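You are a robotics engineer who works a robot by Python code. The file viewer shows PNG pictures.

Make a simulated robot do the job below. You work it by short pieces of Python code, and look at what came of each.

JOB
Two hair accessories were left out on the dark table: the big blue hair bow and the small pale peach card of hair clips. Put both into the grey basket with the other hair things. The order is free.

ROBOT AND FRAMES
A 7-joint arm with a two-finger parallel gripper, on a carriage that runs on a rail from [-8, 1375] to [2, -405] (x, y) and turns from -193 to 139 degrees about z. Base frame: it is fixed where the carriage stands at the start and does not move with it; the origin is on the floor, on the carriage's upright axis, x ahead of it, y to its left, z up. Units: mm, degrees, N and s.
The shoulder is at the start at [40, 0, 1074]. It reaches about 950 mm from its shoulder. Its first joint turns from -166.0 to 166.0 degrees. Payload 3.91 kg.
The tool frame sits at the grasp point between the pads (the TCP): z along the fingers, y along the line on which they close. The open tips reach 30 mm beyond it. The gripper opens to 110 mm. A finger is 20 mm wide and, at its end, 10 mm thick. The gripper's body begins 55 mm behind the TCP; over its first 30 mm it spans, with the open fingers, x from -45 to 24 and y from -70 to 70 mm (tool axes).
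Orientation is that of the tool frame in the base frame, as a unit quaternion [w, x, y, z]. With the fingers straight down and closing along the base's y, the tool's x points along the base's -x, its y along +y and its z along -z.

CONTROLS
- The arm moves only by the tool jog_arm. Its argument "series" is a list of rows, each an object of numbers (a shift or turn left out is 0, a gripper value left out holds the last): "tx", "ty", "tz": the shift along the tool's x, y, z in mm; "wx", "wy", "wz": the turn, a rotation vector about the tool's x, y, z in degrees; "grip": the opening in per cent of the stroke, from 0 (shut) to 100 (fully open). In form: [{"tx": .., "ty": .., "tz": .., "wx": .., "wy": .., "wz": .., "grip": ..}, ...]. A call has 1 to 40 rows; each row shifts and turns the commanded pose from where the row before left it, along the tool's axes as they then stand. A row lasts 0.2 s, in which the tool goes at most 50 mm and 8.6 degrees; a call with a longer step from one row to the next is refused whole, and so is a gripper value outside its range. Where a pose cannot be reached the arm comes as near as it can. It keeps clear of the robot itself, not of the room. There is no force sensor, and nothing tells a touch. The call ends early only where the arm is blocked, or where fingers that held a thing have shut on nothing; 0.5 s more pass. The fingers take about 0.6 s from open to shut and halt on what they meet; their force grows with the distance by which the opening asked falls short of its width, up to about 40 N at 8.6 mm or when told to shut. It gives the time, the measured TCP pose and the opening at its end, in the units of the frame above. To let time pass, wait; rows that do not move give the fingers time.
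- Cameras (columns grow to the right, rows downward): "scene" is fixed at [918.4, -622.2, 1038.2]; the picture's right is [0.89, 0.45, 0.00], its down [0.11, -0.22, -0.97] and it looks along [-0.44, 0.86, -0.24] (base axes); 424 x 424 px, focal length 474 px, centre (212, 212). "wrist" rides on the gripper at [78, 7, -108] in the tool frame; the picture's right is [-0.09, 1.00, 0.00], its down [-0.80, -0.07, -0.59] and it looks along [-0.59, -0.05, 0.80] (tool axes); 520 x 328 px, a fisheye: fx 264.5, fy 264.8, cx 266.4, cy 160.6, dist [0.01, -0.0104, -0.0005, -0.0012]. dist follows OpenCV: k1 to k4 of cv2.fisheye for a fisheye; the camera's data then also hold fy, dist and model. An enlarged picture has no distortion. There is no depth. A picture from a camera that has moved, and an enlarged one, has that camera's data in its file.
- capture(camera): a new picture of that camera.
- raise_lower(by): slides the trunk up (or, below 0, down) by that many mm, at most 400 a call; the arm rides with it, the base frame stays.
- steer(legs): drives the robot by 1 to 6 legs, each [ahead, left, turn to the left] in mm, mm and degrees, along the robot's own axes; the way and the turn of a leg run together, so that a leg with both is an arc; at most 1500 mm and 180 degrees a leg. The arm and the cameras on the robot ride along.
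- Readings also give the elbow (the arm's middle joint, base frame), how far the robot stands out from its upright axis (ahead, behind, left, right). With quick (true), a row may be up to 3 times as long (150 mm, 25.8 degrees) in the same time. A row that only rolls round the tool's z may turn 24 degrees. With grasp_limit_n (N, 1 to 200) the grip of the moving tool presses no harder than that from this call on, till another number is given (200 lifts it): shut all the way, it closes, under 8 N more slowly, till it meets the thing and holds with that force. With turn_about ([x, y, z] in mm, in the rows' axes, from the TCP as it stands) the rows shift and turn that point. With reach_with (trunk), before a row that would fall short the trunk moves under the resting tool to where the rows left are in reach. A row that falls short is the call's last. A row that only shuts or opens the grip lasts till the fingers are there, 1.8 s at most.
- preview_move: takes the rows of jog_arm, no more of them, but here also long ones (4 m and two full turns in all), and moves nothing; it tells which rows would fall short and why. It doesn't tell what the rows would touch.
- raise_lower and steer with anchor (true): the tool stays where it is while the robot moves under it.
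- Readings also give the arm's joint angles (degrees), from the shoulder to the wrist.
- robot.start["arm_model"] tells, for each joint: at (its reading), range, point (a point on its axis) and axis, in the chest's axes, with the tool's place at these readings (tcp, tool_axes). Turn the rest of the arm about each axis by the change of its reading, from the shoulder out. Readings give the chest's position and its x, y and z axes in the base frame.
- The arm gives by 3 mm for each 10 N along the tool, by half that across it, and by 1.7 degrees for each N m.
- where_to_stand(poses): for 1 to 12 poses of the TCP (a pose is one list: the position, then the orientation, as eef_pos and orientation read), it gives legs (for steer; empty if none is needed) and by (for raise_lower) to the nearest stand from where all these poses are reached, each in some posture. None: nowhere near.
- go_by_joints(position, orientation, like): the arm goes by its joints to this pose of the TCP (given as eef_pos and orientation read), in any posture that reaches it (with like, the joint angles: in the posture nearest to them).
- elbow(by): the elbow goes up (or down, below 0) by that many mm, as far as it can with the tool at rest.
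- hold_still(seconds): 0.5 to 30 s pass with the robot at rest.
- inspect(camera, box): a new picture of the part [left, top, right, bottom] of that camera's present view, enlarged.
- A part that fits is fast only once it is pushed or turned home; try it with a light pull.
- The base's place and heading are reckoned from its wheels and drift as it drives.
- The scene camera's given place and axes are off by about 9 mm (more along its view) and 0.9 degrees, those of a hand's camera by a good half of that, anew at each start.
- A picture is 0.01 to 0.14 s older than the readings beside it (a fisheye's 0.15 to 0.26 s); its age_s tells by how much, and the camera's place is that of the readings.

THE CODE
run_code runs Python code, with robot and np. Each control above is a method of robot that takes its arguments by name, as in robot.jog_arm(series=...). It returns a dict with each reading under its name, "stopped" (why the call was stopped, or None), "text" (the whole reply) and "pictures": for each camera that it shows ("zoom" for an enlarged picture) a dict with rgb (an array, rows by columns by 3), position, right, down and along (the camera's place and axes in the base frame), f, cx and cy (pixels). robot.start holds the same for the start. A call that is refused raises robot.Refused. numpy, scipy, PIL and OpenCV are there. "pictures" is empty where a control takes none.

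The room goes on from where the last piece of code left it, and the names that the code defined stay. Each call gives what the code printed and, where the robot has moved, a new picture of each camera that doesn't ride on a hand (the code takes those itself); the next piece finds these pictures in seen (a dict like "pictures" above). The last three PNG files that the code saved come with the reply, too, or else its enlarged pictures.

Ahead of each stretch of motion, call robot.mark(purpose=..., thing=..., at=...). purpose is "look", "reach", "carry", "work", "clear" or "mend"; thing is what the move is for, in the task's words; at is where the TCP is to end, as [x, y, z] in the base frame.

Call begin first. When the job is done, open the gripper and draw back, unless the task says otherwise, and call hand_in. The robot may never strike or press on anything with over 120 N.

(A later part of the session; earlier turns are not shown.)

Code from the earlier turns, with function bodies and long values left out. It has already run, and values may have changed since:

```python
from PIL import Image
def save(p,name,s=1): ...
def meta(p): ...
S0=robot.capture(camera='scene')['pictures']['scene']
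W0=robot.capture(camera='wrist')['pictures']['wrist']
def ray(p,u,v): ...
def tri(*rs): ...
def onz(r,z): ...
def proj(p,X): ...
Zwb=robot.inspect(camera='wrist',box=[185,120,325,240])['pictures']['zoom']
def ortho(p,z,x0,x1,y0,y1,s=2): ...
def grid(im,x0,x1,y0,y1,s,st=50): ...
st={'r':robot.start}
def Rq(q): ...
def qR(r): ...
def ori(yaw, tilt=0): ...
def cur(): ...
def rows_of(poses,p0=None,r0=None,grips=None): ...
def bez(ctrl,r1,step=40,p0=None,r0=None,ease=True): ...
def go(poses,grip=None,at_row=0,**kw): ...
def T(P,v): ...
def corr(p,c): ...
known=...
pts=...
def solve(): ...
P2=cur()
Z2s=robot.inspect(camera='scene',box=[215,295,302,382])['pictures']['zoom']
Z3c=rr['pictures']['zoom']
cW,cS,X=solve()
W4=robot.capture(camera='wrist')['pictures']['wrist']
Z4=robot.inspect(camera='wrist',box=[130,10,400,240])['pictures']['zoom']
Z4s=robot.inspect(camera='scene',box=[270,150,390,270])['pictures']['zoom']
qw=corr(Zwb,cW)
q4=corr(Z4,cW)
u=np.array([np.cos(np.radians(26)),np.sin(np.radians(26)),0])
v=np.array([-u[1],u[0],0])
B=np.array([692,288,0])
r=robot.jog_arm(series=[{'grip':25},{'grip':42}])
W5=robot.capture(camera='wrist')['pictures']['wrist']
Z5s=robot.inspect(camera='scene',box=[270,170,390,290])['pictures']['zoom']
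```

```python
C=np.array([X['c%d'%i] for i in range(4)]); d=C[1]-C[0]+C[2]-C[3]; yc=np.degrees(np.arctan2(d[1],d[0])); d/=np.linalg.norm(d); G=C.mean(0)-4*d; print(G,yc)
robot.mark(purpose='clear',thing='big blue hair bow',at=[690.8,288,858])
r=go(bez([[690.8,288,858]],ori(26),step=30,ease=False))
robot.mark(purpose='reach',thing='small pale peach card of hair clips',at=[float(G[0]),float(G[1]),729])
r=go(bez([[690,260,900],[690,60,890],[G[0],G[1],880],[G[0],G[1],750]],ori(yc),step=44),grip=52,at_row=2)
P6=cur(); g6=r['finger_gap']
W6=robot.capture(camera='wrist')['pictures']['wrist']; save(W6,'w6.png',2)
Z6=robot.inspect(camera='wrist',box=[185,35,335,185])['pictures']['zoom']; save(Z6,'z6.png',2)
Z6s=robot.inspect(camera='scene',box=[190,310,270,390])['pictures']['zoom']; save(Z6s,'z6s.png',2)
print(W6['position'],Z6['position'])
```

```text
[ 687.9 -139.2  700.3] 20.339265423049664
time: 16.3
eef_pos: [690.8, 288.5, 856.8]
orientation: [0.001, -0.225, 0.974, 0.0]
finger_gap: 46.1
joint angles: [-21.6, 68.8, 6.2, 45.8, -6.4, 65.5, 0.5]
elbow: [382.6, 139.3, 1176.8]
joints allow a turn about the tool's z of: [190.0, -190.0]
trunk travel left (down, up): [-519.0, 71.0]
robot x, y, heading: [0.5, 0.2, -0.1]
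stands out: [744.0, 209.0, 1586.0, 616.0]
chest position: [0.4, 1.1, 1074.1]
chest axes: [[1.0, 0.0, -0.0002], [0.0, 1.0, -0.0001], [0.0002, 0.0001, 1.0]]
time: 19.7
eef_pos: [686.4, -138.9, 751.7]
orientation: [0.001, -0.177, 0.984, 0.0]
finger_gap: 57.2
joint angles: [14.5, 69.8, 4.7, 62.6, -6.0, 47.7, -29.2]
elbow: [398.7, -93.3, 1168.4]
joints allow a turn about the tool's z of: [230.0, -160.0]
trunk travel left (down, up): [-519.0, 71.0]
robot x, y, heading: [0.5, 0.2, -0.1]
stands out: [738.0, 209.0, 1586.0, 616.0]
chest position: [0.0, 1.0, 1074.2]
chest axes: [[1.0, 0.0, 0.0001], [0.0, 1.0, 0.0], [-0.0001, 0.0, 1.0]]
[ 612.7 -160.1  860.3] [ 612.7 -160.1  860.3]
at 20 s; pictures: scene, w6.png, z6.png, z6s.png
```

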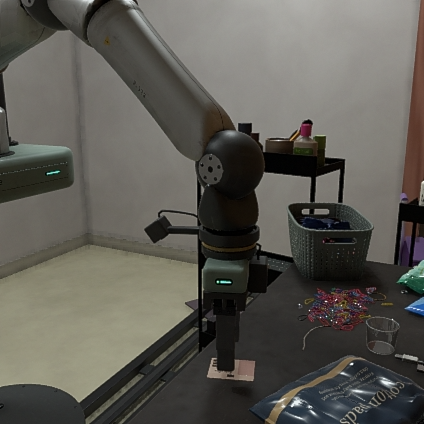

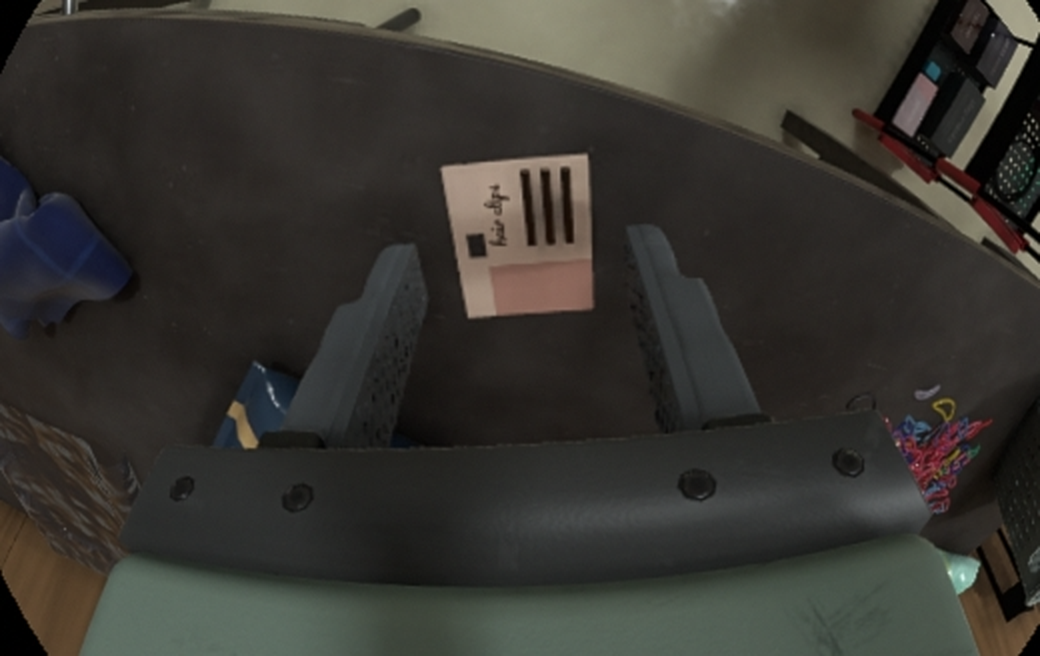

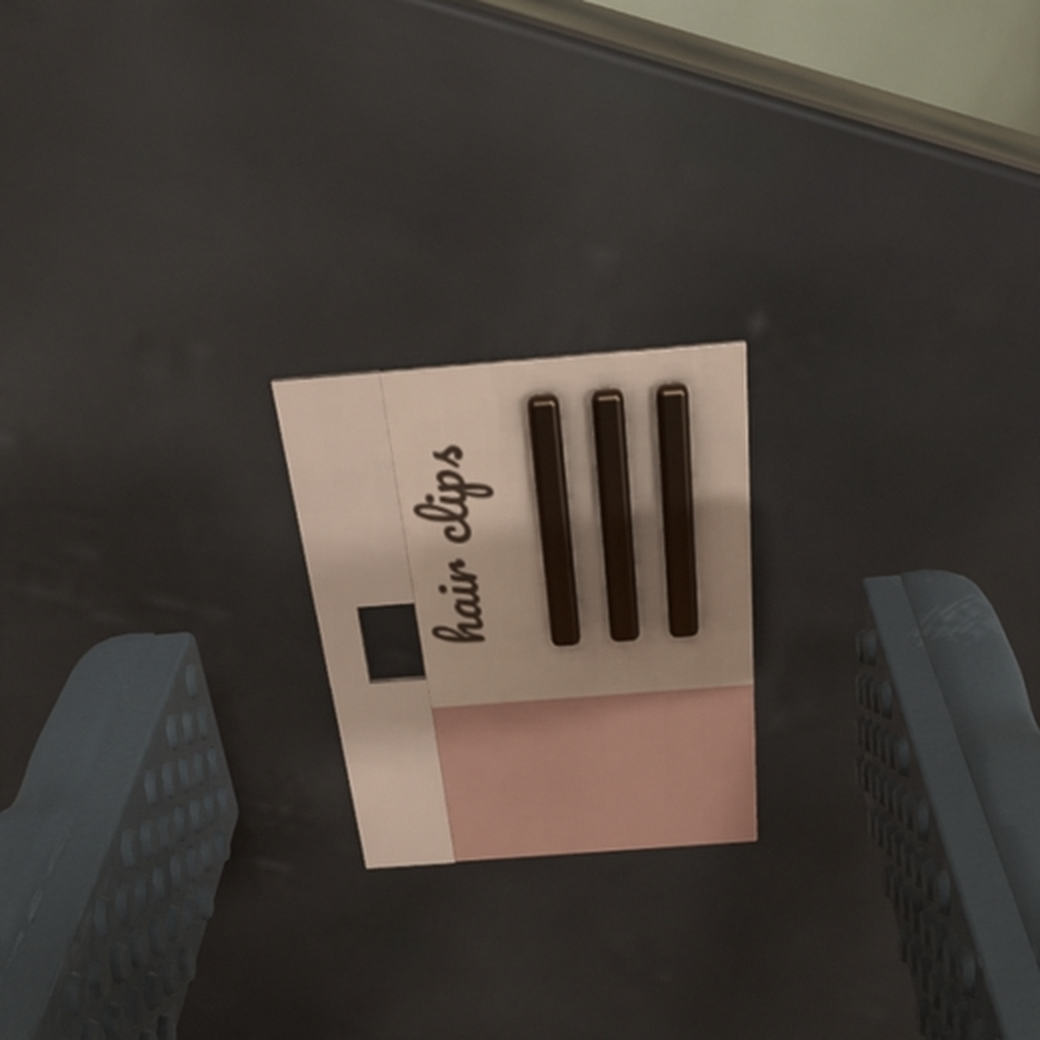

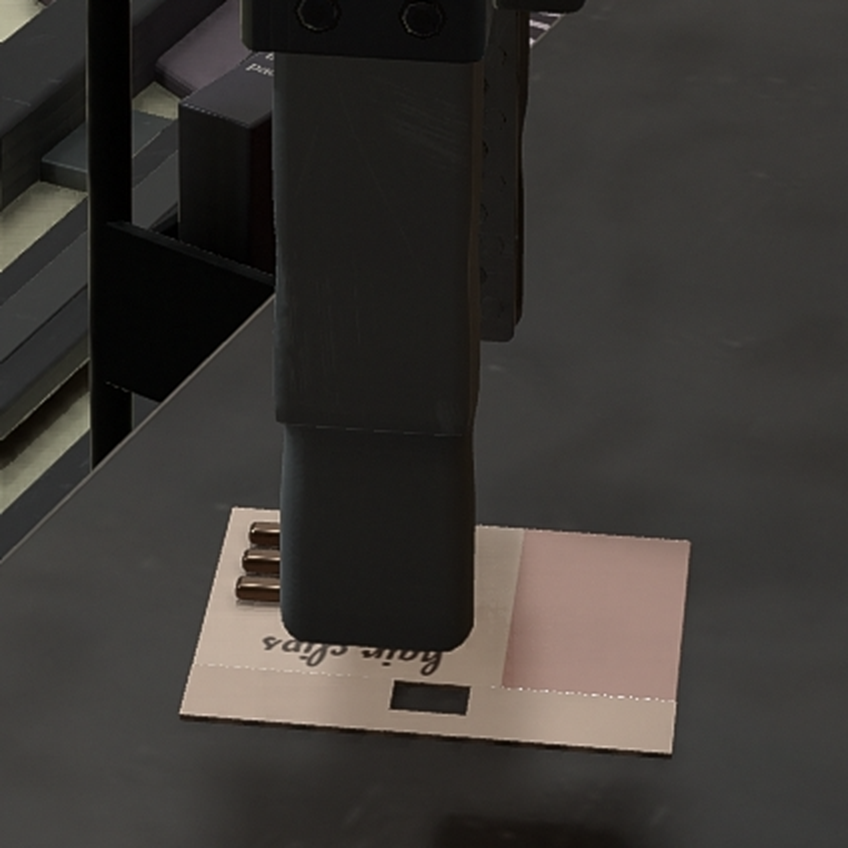

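```python
for n,uv in zip(('c0','c1','c2','c3'),((746,342),(757,841),(366,869),(272,381))): pts[n].append(('w',Z6,uv))
known+= [('w',Z6,T(P6,[10,-g6/2,30]),(193,631),.4),('w',Z6,T(P6,[-10,-g6/2,30]),(239,812),.4),('w',Z6,T(P6,[10,g6/2,30]),(863,577),.4),
('s',Z6s,T(P6,[0,-g6/2-8.7,30]),(375,646),.7),('s',Z6s,T(P6,[-10,g6/2,30]),(514,342),.4)]
cW,cS,X=solve()
C=np.array([X['c%d'%i] for i in range(4)]); print(P6[1].inv().apply(C-P6[0]))
print(P6[1].as_matrix().round(4).tolist())
```

```text
cost 46.94409833946397 w [5.07, -3.95, 8.88, 0.19, -0.52, -0.3] s [2.24, -2.2, 7.05, -0.19, -0.99, -0.23]
c0 [ 657.3 -127.   700.5] [0.3 0.3 0.3]
c1 [ 709.9 -107.7  700.5] [0.3 0.3 0.3]
c2 [ 725.3 -149.   700.5] [0.3 0.3 0.3]
c3 [ 672.5 -168.6  700.5] [0.3 0.4 0.3]
str [756.2 -52.9 700.8] [0.5 0.6 0.6]
knot [690.6 -50.7 727. ] [0.4 0.5 0.5]
[[ 23.2  21.3  51.1]
 [-32.8  21.1  51.3]
 [-32.8 -23.   51.2]
 [ 23.4 -22.9  51.2]]
[[-0.9373, -0.3485, 0.002], [-0.3485, 0.9373, 0.0004], [-0.002, -0.0004, -1.0]]
at 20 s; pictures: none, as the robot has not moved
```

```python
robot.mark(purpose='reach',thing='small pale peach card of hair clips',at=[687.5,-139.3,729.5])
r=robot.jog_arm(series=[{'tz':12,'ty':-0.8,'tx':-1},{'tz':7.5},{'tz':3},{'tz':1}]); st['r']=r; print(r['text'])
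Z7=robot.inspect(camera='wrist',box=[185,55,335,205])['pictures']['zoom']; save(Z7,'z7.png',2)
Z7s=robot.inspect(camera='scene',box=[190,320,270,400])['pictures']['zoom']; save(Z7s,'z7s.png',2)
```

```text
time: 20.6
eef_pos: [688.8, -139.4, 730.0]
orientation: [0.001, -0.177, 0.984, 0.001]
finger_gap: 57.2
joint angles: [14.5, 72.6, 4.7, 60.4, -6.1, 47.1, -29.4]
elbow: [402.1, -90.9, 1153.0]
joints allow a turn about the tool's z of: [230.0, -160.0]
trunk travel left (down, up): [-519.0, 71.0]
robot x, y, heading: [0.5, 0.2, -0.1]
stands out: [739.0, 209.0, 1586.0, 616.0]
chest position: [-0.1, 1.0, 1074.2]
chest axes: [[1.0, 0.0, 0.0003], [0.0, 1.0, 0.0], [-0.0003, 0.0, 1.0]]
at 21 s; pictures: scene, z7.png, z7s.png
```

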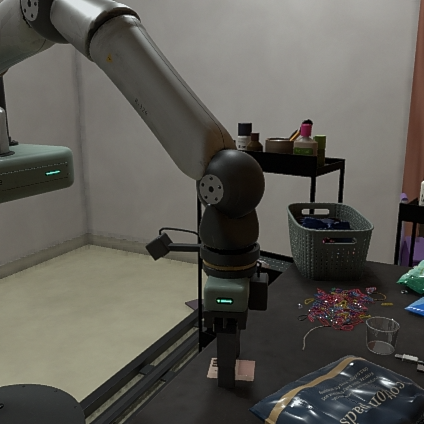

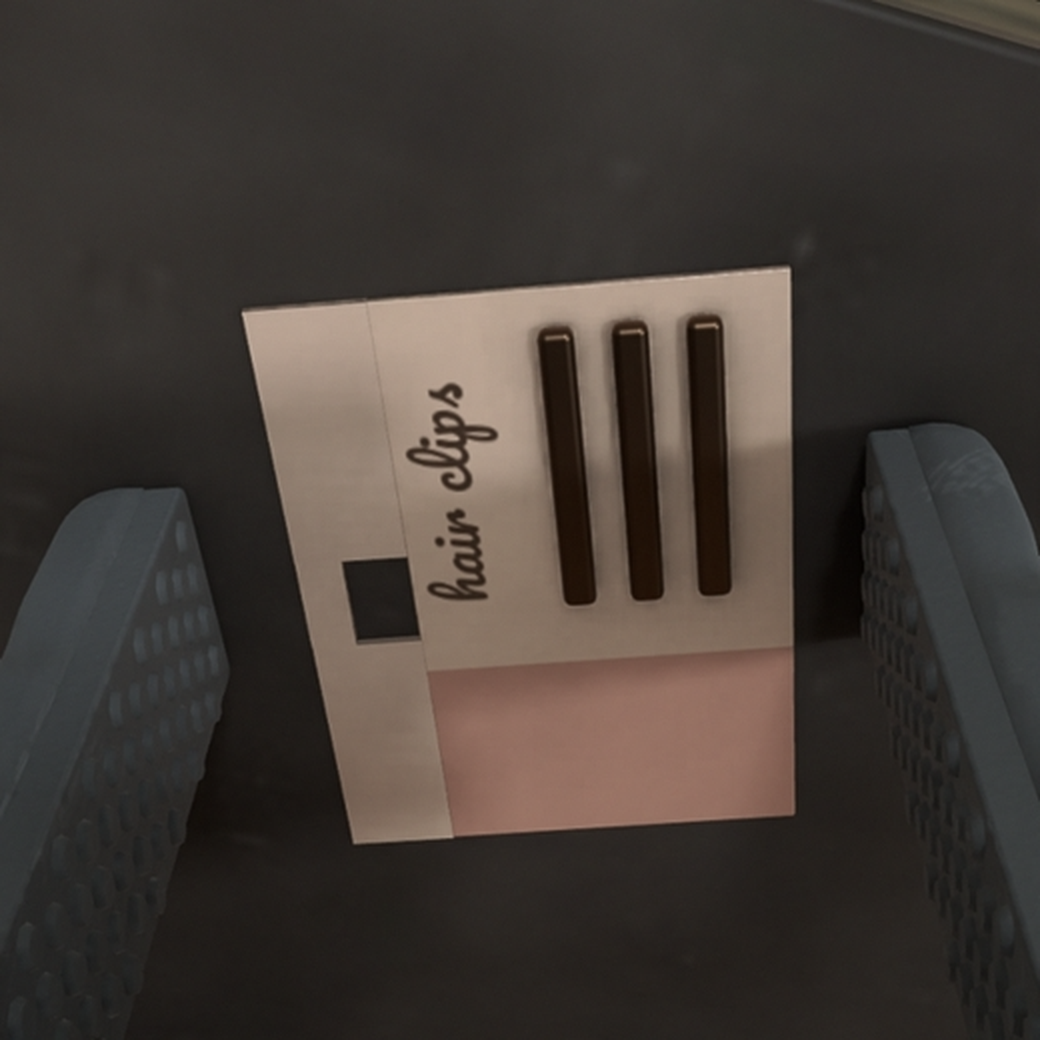

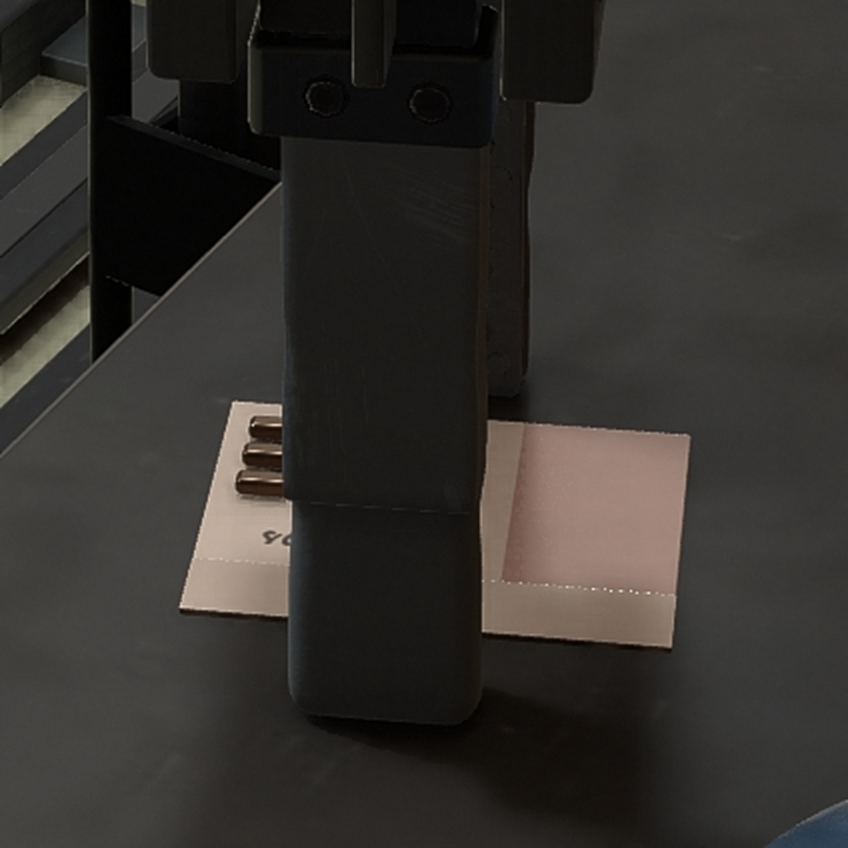

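```python
r=robot.jog_arm(series=[{'tz':0.6},{'grip':0}],grasp_limit_n=12); st['r']=r; print(r['text'])
Z8=robot.inspect(camera='wrist',box=[185,55,335,205])['pictures']['zoom']; save(Z8,'z8.png',2)
Z8s=robot.inspect(camera='scene',box=[190,320,270,400])['pictures']['zoom']; save(Z8s,'z8s.png',2)
```

```text
time: 21.9
eef_pos: [689.7, -139.9, 730.4]
orientation: [0.0, -0.177, 0.984, 0.001]
finger_gap: 43.7
joint angles: [14.5, 72.8, 4.7, 60.0, -6.1, 47.5, -29.4]
elbow: [402.1, -91.4, 1149.6]
joints allow a turn about the tool's z of: [230.0, -160.0]
trunk travel left (down, up): [-519.0, 71.0]
robot x, y, heading: [0.5, 0.2, -0.1]
stands out: [740.0, 209.0, 1586.0, 616.0]
chest position: [-0.3, 1.1, 1074.2]
chest axes: [[1.0, 0.0, 0.0005], [0.0, 1.0, -0.0001], [-0.0005, 0.0001, 1.0]]
at 22 s; pictures: scene, z8.png, z8s.png
```

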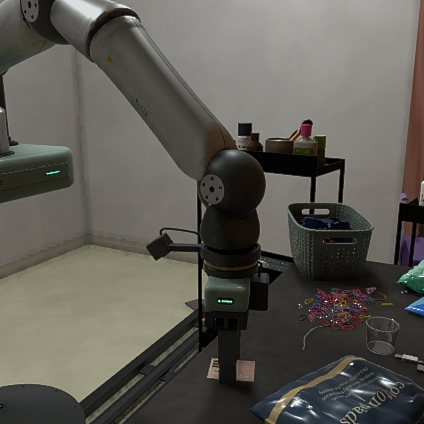

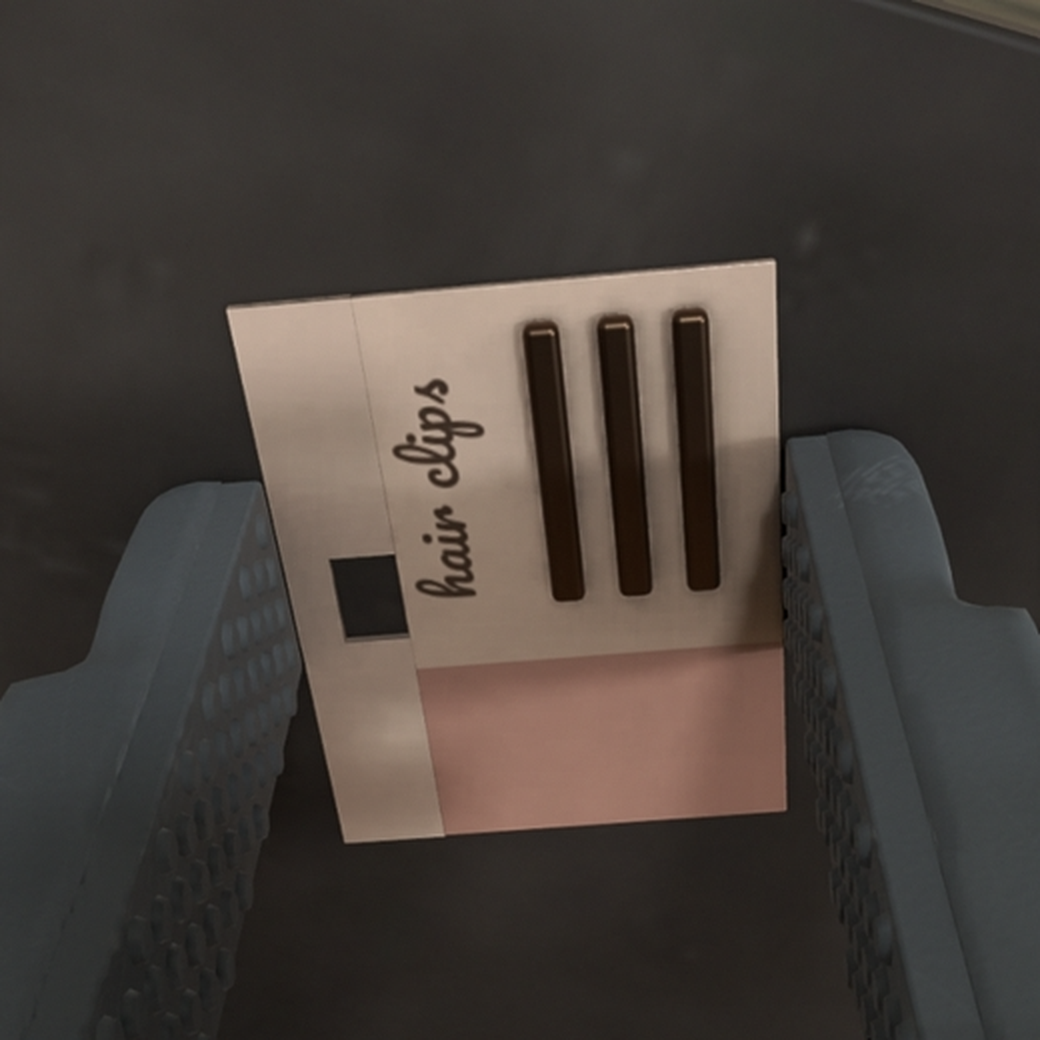

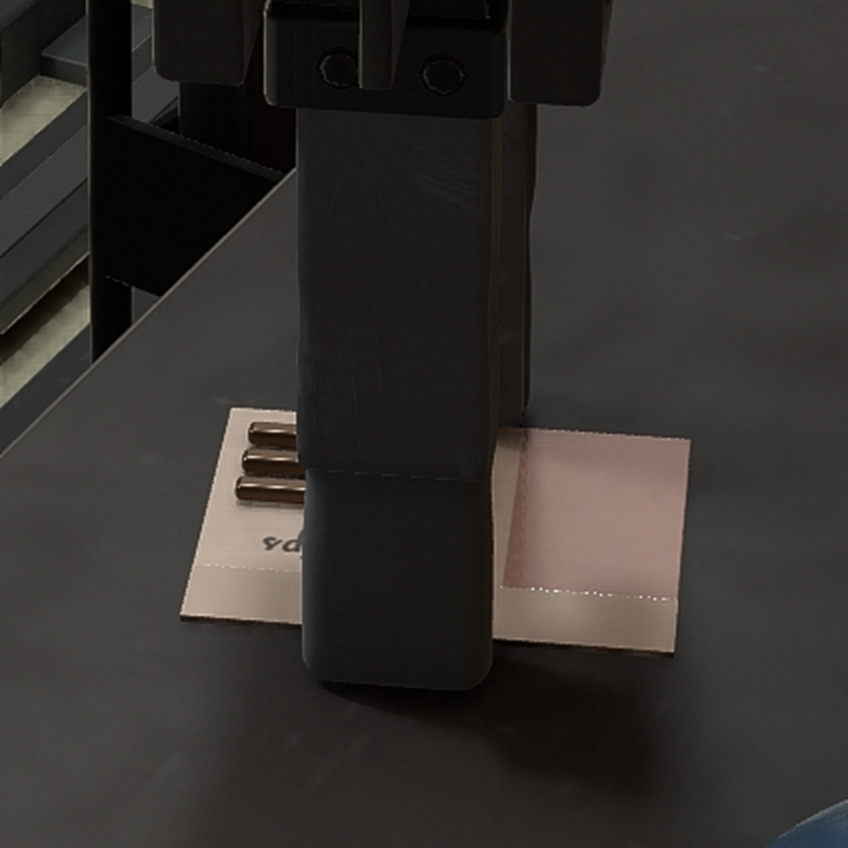

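```python
robot.mark(purpose='carry',thing='small pale peach card of hair clips',at=[672,325,806])
r=robot.jog_arm(series=[{'tz':-3},{'tz':-6},{'tz':-10},{'tz':-12}]); st['r']=r; print(r['text'])
Z9=robot.inspect(camera='wrist',box=[185,55,335,205])['pictures']['zoom']; save(Z9,'z9.png',2)
Z9s=robot.inspect(camera='scene',box=[190,310,270,390])['pictures']['zoom']; save(Z9s,'z9s.png',2)
Z9b=robot.inspect(camera='scene',box=[275,185,385,295])['pictures']['zoom']; save(Z9b,'z9b.png',2)
```

```text
time: 23.1
eef_pos: [688.1, -140.7, 759.9]
orientation: [0.001, -0.177, 0.984, 0.001]
finger_gap: 43.7
joint angles: [14.7, 69.0, 4.8, 62.7, -6.0, 48.4, -29.4]
elbow: [398.0, -89.6, 1176.2]
joints allow a turn about the tool's z of: [230.0, -160.0]
trunk travel left (down, up): [-519.0, 71.0]
robot x, y, heading: [0.5, 0.2, -0.1]
stands out: [739.0, 209.0, 1586.0, 616.0]
chest position: [0.1, 1.0, 1074.1]
chest axes: [[1.0, 0.0, 0.0001], [0.0, 1.0, 0.0], [-0.0001, 0.0, 1.0]]
at 23 s; pictures: scene, z9.png, z9s.png, z9b.png
```

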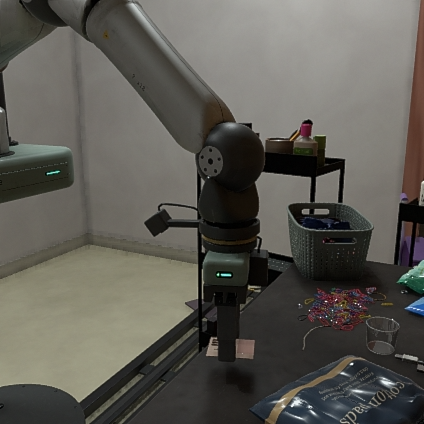

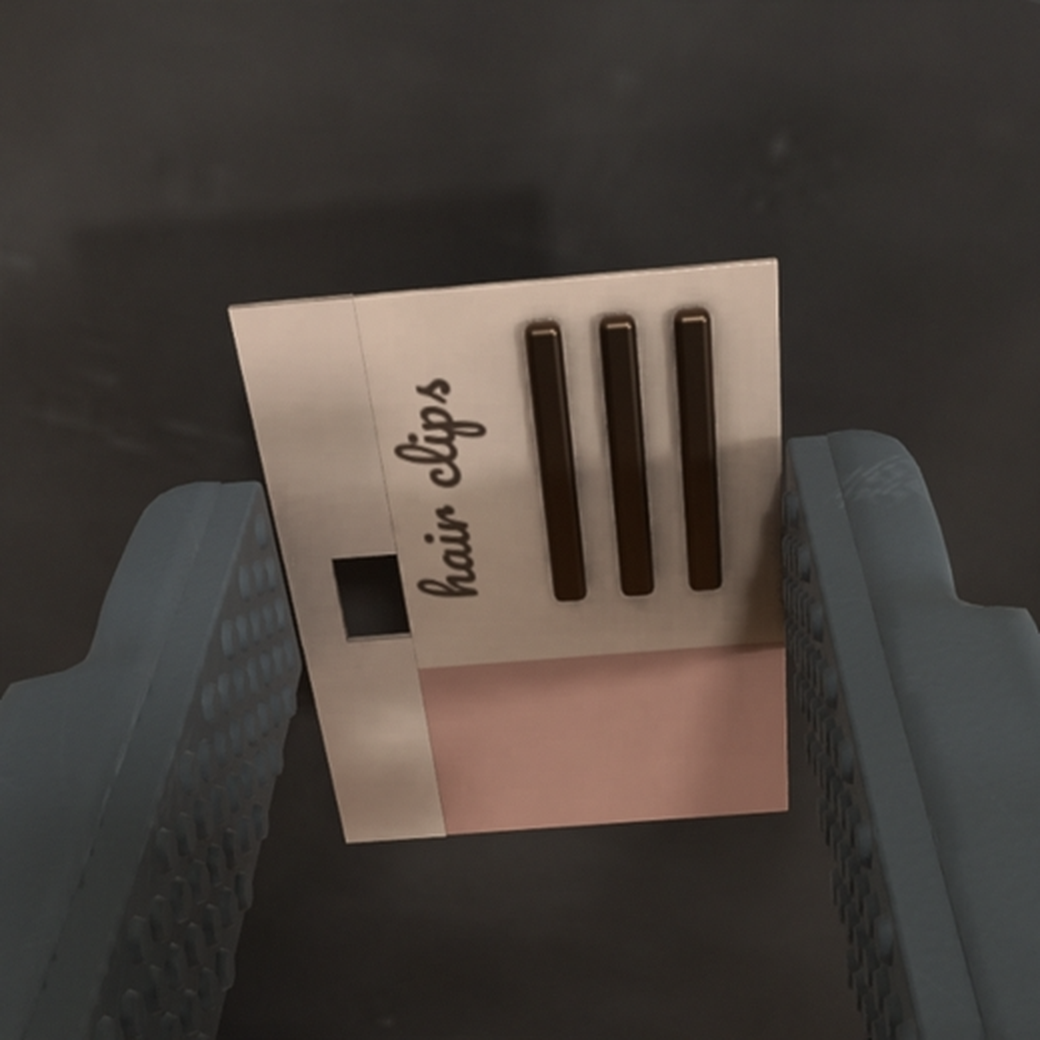

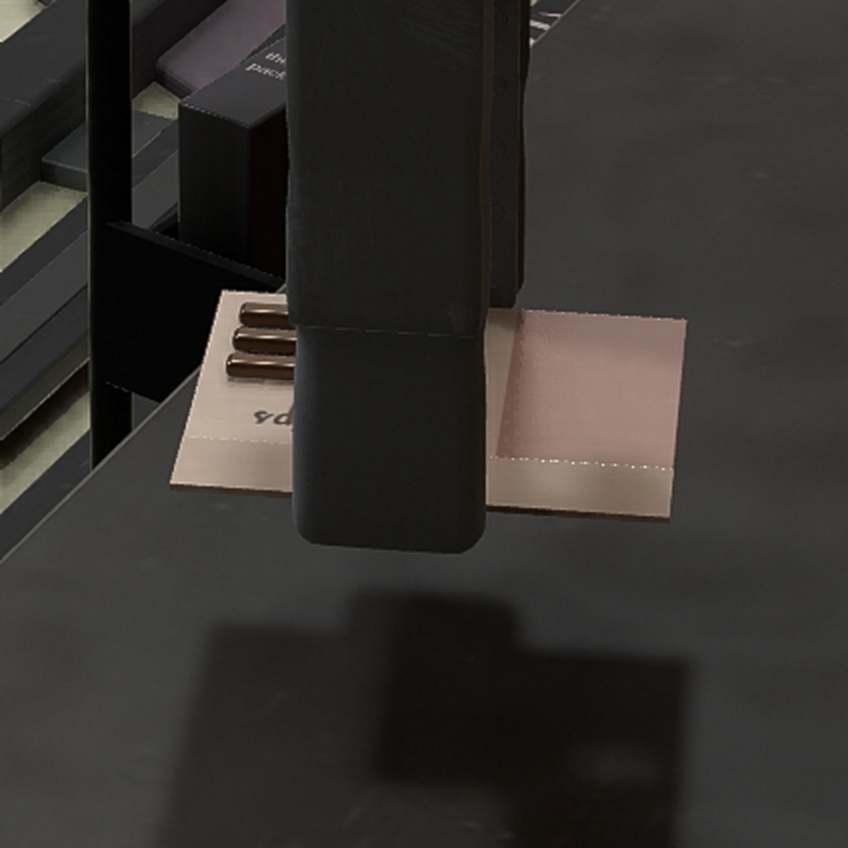

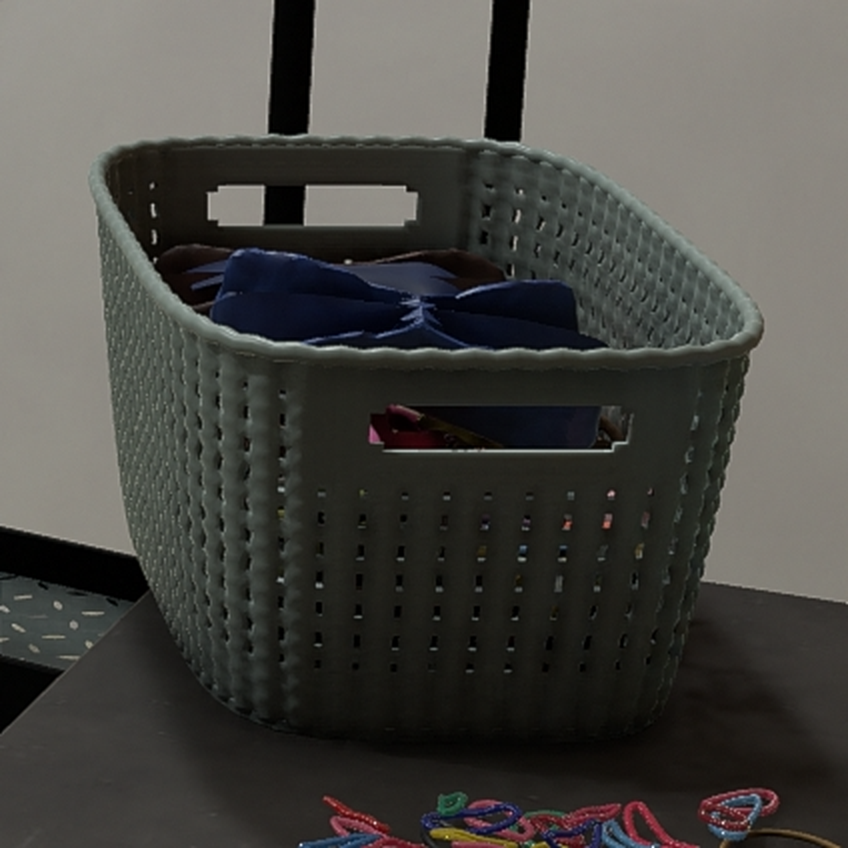

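```python
qs0=corr(S0,cS); qw0=corr(W0,cW)
for z in (880,900,920,940):
    print(z,[onz(ray(qs0,*uv),z) for uv in [(198,147),(318,157),(345,160)]],[onz(ray(qw0,uv[0]/2,uv[1]/2),z) for uv in [(795,20),(760,200),(720,400)]])
tgt=B+52*v-6*u; print(tgt)
path=bez([[690,-140,885],[700,40,895],[tgt[0]+10,tgt[1]-40,895],[tgt[0],tgt[1],850]],ori(26),step=34)
for p,_ in path: print(p)
print(robot.preview_move(series=rows_of(path+[(np.r_[tgt[:2],805],ori(26))]))['text'])
```

```text
880 [array([232.1, 584.4, 880. ]), array([599.7, 536.6, 880. ]), array([670.4, 515. , 880. ])] [array([355.5, 483. , 880. ]), array([459.5, 470.2, 880. ]), array([617.9, 464.8, 880. ])]
900 [array([318.5, 433.2, 900. ]), array([639.7, 391.4, 900. ]), array([701.5, 372.6, 900. ])] [array([354.3, 473.2, 900. ]), array([450.5, 461.4, 900. ]), array([597.1, 456.4, 900. ])]
920 [array([404.9, 282. , 920. ]), array([679.7, 246.3, 920. ]), array([732.6, 230.1, 920. ])] [array([353.1, 463.5, 920. ]), array([441.6, 452.5, 920. ]), array([576.4, 448. , 920. ])]
940 [array([491.2, 130.8, 940. ]), array([719.7, 101.1, 940. ]), array([763.7,  87.7, 940. ])] [array([352. , 453.7, 940. ]), array([432.6, 443.7, 940. ]), array([555.6, 439.6, 940. ])]
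[663.8 332.1   0. ]
[ 688.3 -139.8  773.1]
[ 689.  -132.6  798.5]
[ 689.9 -113.2  825.2]
[690.6 -86.4 844.6]
[690.8 -56.1 858.1]
[690.5 -24.4 867.5]
[689.9   8.1 874.2]
[688.9  41.  878.9]
[687.6  74.  881.9]
[685.9 107.  883.7]
[684.  140.2 884.2]
[681.7 173.2 883.6]
[679.1 206.3 881.8]
[676.1 239.1 878.7]
[672.7 271.8 873.7]
[668.7 303.7 865.7]
[665.4 324.6 856.3]
[663.8 332.1 850. ]
every row is in reach
at 23 s; pictures: scene
```

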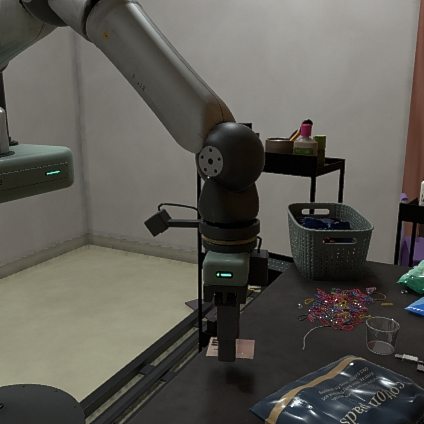

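```python
tgt=B+48*v-6*u
robot.mark(purpose='carry',thing='small pale peach card of hair clips',at=[float(tgt[0]),float(tgt[1]),808])
r=go(bez([[690,-140,885],[700,40,895],[tgt[0]+10,tgt[1]-40,895],[tgt[0],tgt[1],848]],ori(26),step=34))
W10=robot.capture(camera='wrist')['pictures']['wrist']; save(W10,'w10.png',2)
Z10=robot.inspect(camera='wrist',box=[130,10,370,240])['pictures']['zoom']; save(Z10,'z10.png',2)
Z10s=robot.inspect(camera='scene',box=[270,150,390,270])['pictures']['zoom']; save(Z10s,'z10s.png',2)
```

```text
time: 27.0
eef_pos: [667.6, 328.4, 845.7]
orientation: [-0.001, -0.224, 0.975, -0.003]
finger_gap: 43.7
joint angles: [-25.7, 69.6, 5.4, 46.1, -6.0, 64.7, 4.3]
elbow: [371.1, 166.6, 1172.3]
joints allow a turn about the tool's z of: [180.0, -190.0]
trunk travel left (down, up): [-519.0, 71.0]
robot x, y, heading: [0.5, 0.2, -0.1]
stands out: [723.0, 209.0, 1586.0, 616.0]
chest position: [0.3, 1.0, 1074.2]
chest axes: [[1.0, 0.0, -0.0001], [0.0, 1.0, 0.0], [0.0001, 0.0, 1.0]]
at 27 s; pictures: scene, w10.png, z10.png, z10s.png
```

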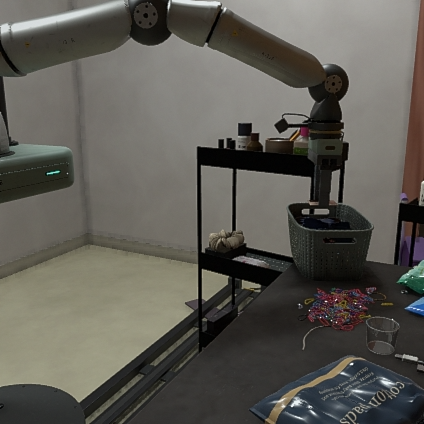

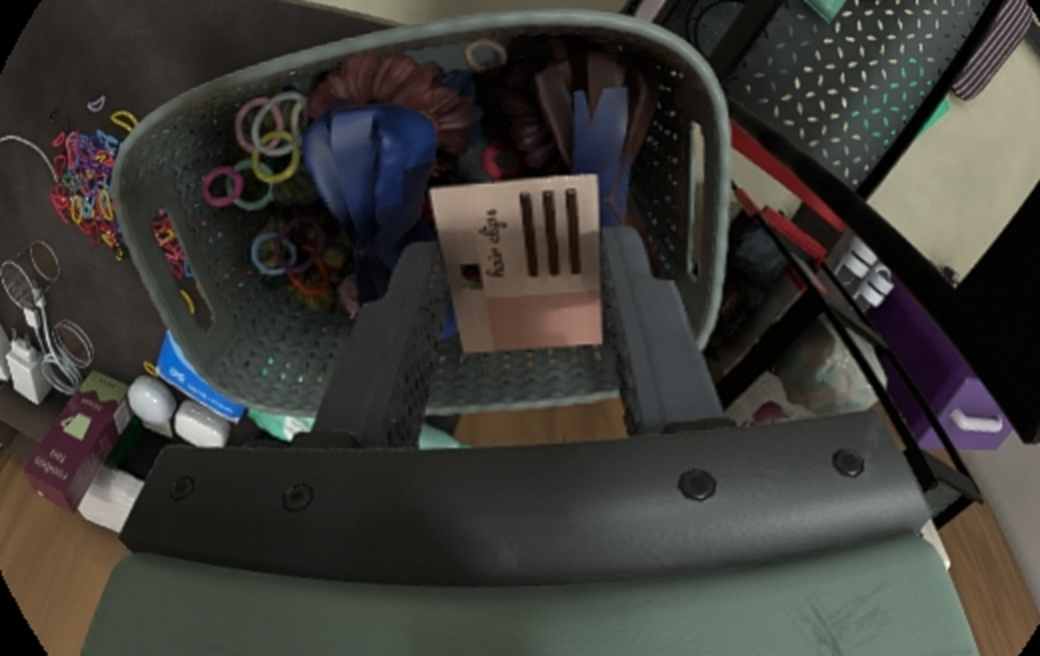

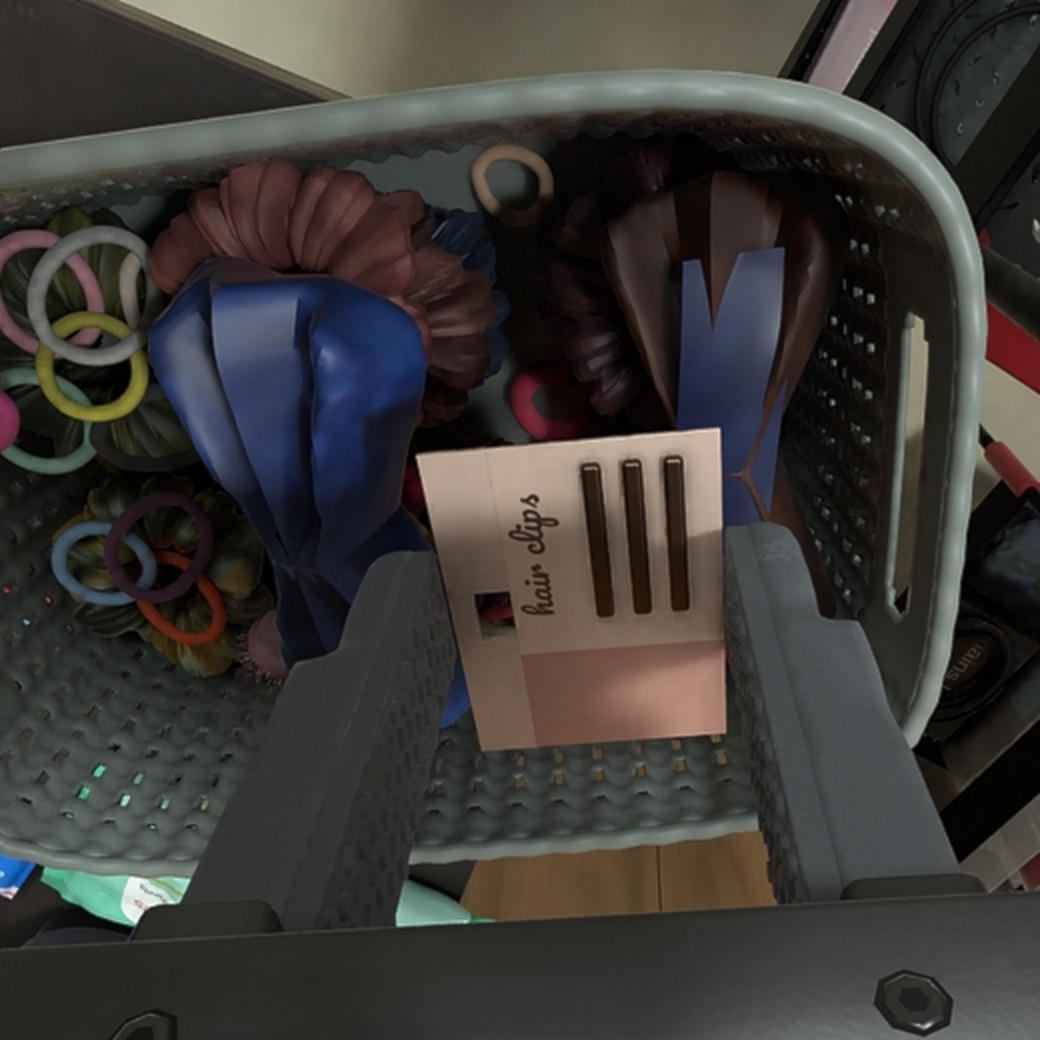

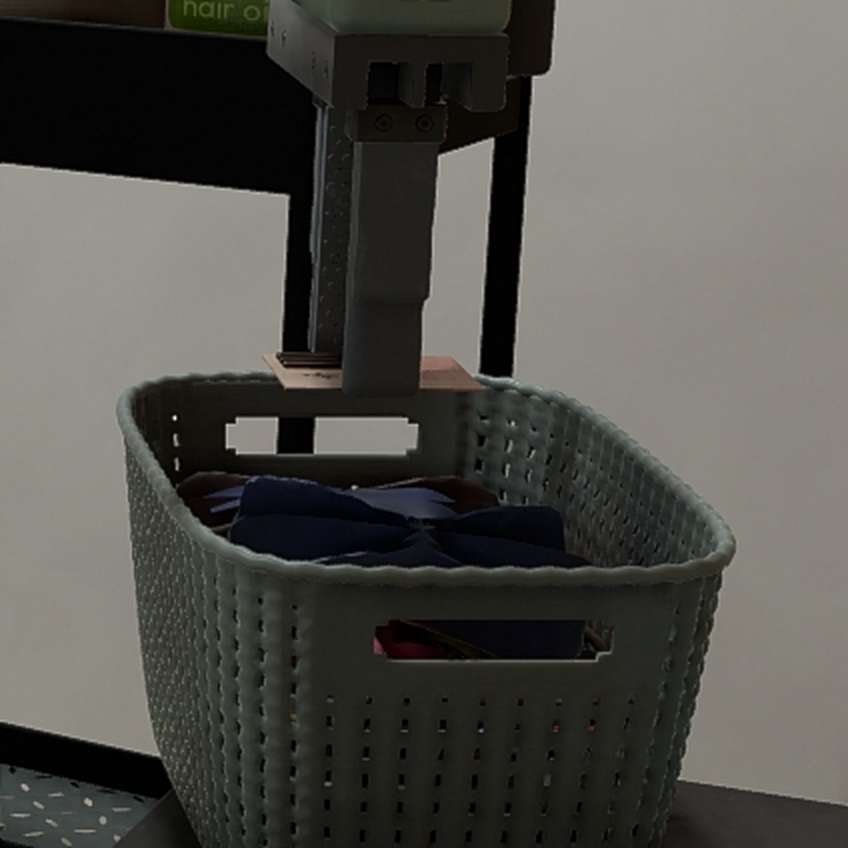

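```python
tgt=B+42*v-5*u
robot.mark(purpose='carry',thing='small pale peach card of hair clips',at=[float(tgt[0]),float(tgt[1]),805])
r=go(bez([[tgt[0],tgt[1],825],[tgt[0],tgt[1],804]],ori(26),step=18))
robot.mark(purpose='clear',thing='small pale peach card of hair clips',at=[float(tgt[0]),float(tgt[1]),805])
r=robot.jog_arm(series=[{'grip':51}]); st['r']=r; print(r['text'])
W11=robot.capture(camera='wrist')['pictures']['wrist']; save(W11,'w11.png',2)
Z11s=robot.inspect(camera='scene',box=[270,170,390,290])['pictures']['zoom']; save(Z11s,'z11s.png',2)
```

```text
time: 28.5
eef_pos: [670.0, 325.4, 803.2]
orientation: [-0.003, -0.224, 0.975, 0.002]
finger_gap: 43.7
joint angles: [-25.2, 73.5, 5.5, 45.1, -5.8, 61.9, 3.7]
elbow: [376.6, 162.8, 1144.2]
joints allow a turn about the tool's z of: [180.0, -190.0]
trunk travel left (down, up): [-519.0, 71.0]
robot x, y, heading: [0.5, 0.2, -0.1]
stands out: [726.0, 209.0, 1586.0, 616.0]
chest position: [0.1, 1.0, 1074.2]
chest axes: [[1.0, 0.0, 0.0001], [0.0, 1.0, 0.0], [-0.0001, 0.0, 1.0]]
time: 29.0
eef_pos: [669.9, 325.4, 803.0]
orientation: [-0.002, -0.224, 0.975, 0.001]
finger_gap: 55.6
joint angles: [-25.2, 73.5, 5.5, 45.1, -5.8, 61.9, 3.7]
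elbow: [376.6, 162.8, 1144.2]
joints allow a turn about the tool's z of: [180.0, -190.0]
trunk travel left (down, up): [-519.0, 71.0]
robot x, y, heading: [0.5, 0.2, -0.1]
stands out: [726.0, 209.0, 1586.0, 616.0]
chest position: [0.1, 1.0, 1074.2]
chest axes: [[1.0, 0.0, 0.0], [0.0, 1.0, 0.0], [0.0, 0.0, 1.0]]
at 29 s; pictures: scene, w11.png, z11s.png
```

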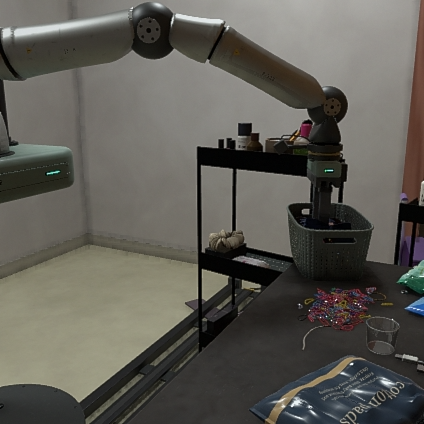

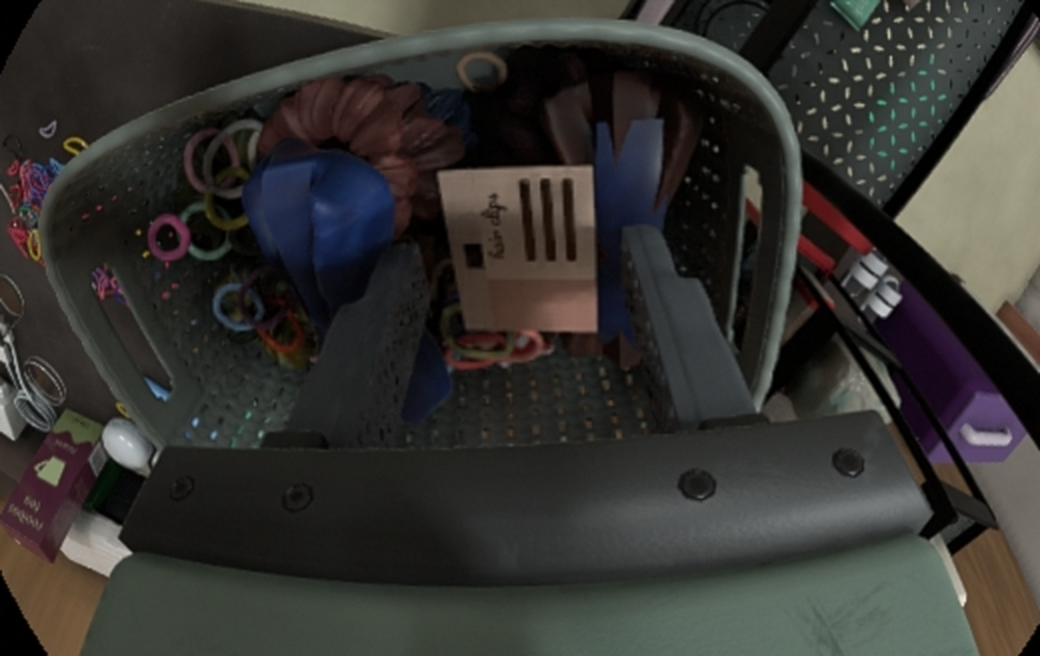

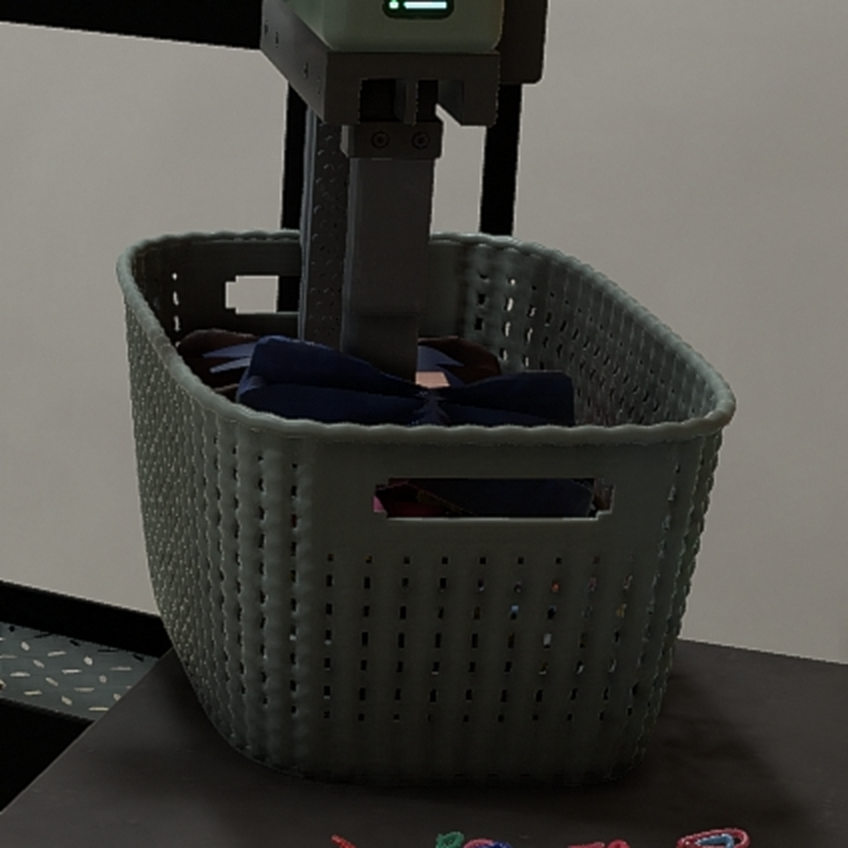

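```python
robot.mark(purpose='clear',thing='small pale peach card of hair clips',at=[635,285,965])
r=go(bez([[670,325.4,880],[670,325.4,920],[635,285,965]],ori(26),step=32),grip=100,at_row=4,grasp_limit_n=200)
W12=robot.capture(camera='wrist')['pictures']['wrist']; save(W12,'w12.png',2)
Z12=robot.inspect(camera='wrist',box=[170,0,350,170])['pictures']['zoom']; save(Z12,'z12.png',2)
S1=robot.capture(camera='scene')['pictures']['scene']
Image.fromarray(np.hstack([S0['rgb'][110:,180:],S1['rgb'][110:,180:]]).astype('uint8')).resize((1464,942),Image.LANCZOS).save('cmp.png')
```

```text
time: 31.2
eef_pos: [632.5, 283.4, 964.2]
orientation: [0.002, -0.227, 0.974, 0.001]
finger_gap: 109.6
joint angles: [-22.3, 50.2, 6.2, 65.2, -5.1, 64.8, 2.2]
elbow: [330.9, 123.0, 1289.7]
joints allow a turn about the tool's z of: [190.0, -200.0]
trunk travel left (down, up): [-519.0, 71.0]
robot x, y, heading: [0.4, 0.2, -0.1]
stands out: [687.0, 209.0, 1586.0, 616.0]
chest position: [0.2, 1.0, 1074.1]
chest axes: [[1.0, 0.0, 0.0], [0.0, 1.0, 0.0], [0.0, 0.0, 1.0]]
at 31 s; pictures: scene, w12.png, z12.png, cmp.png
```

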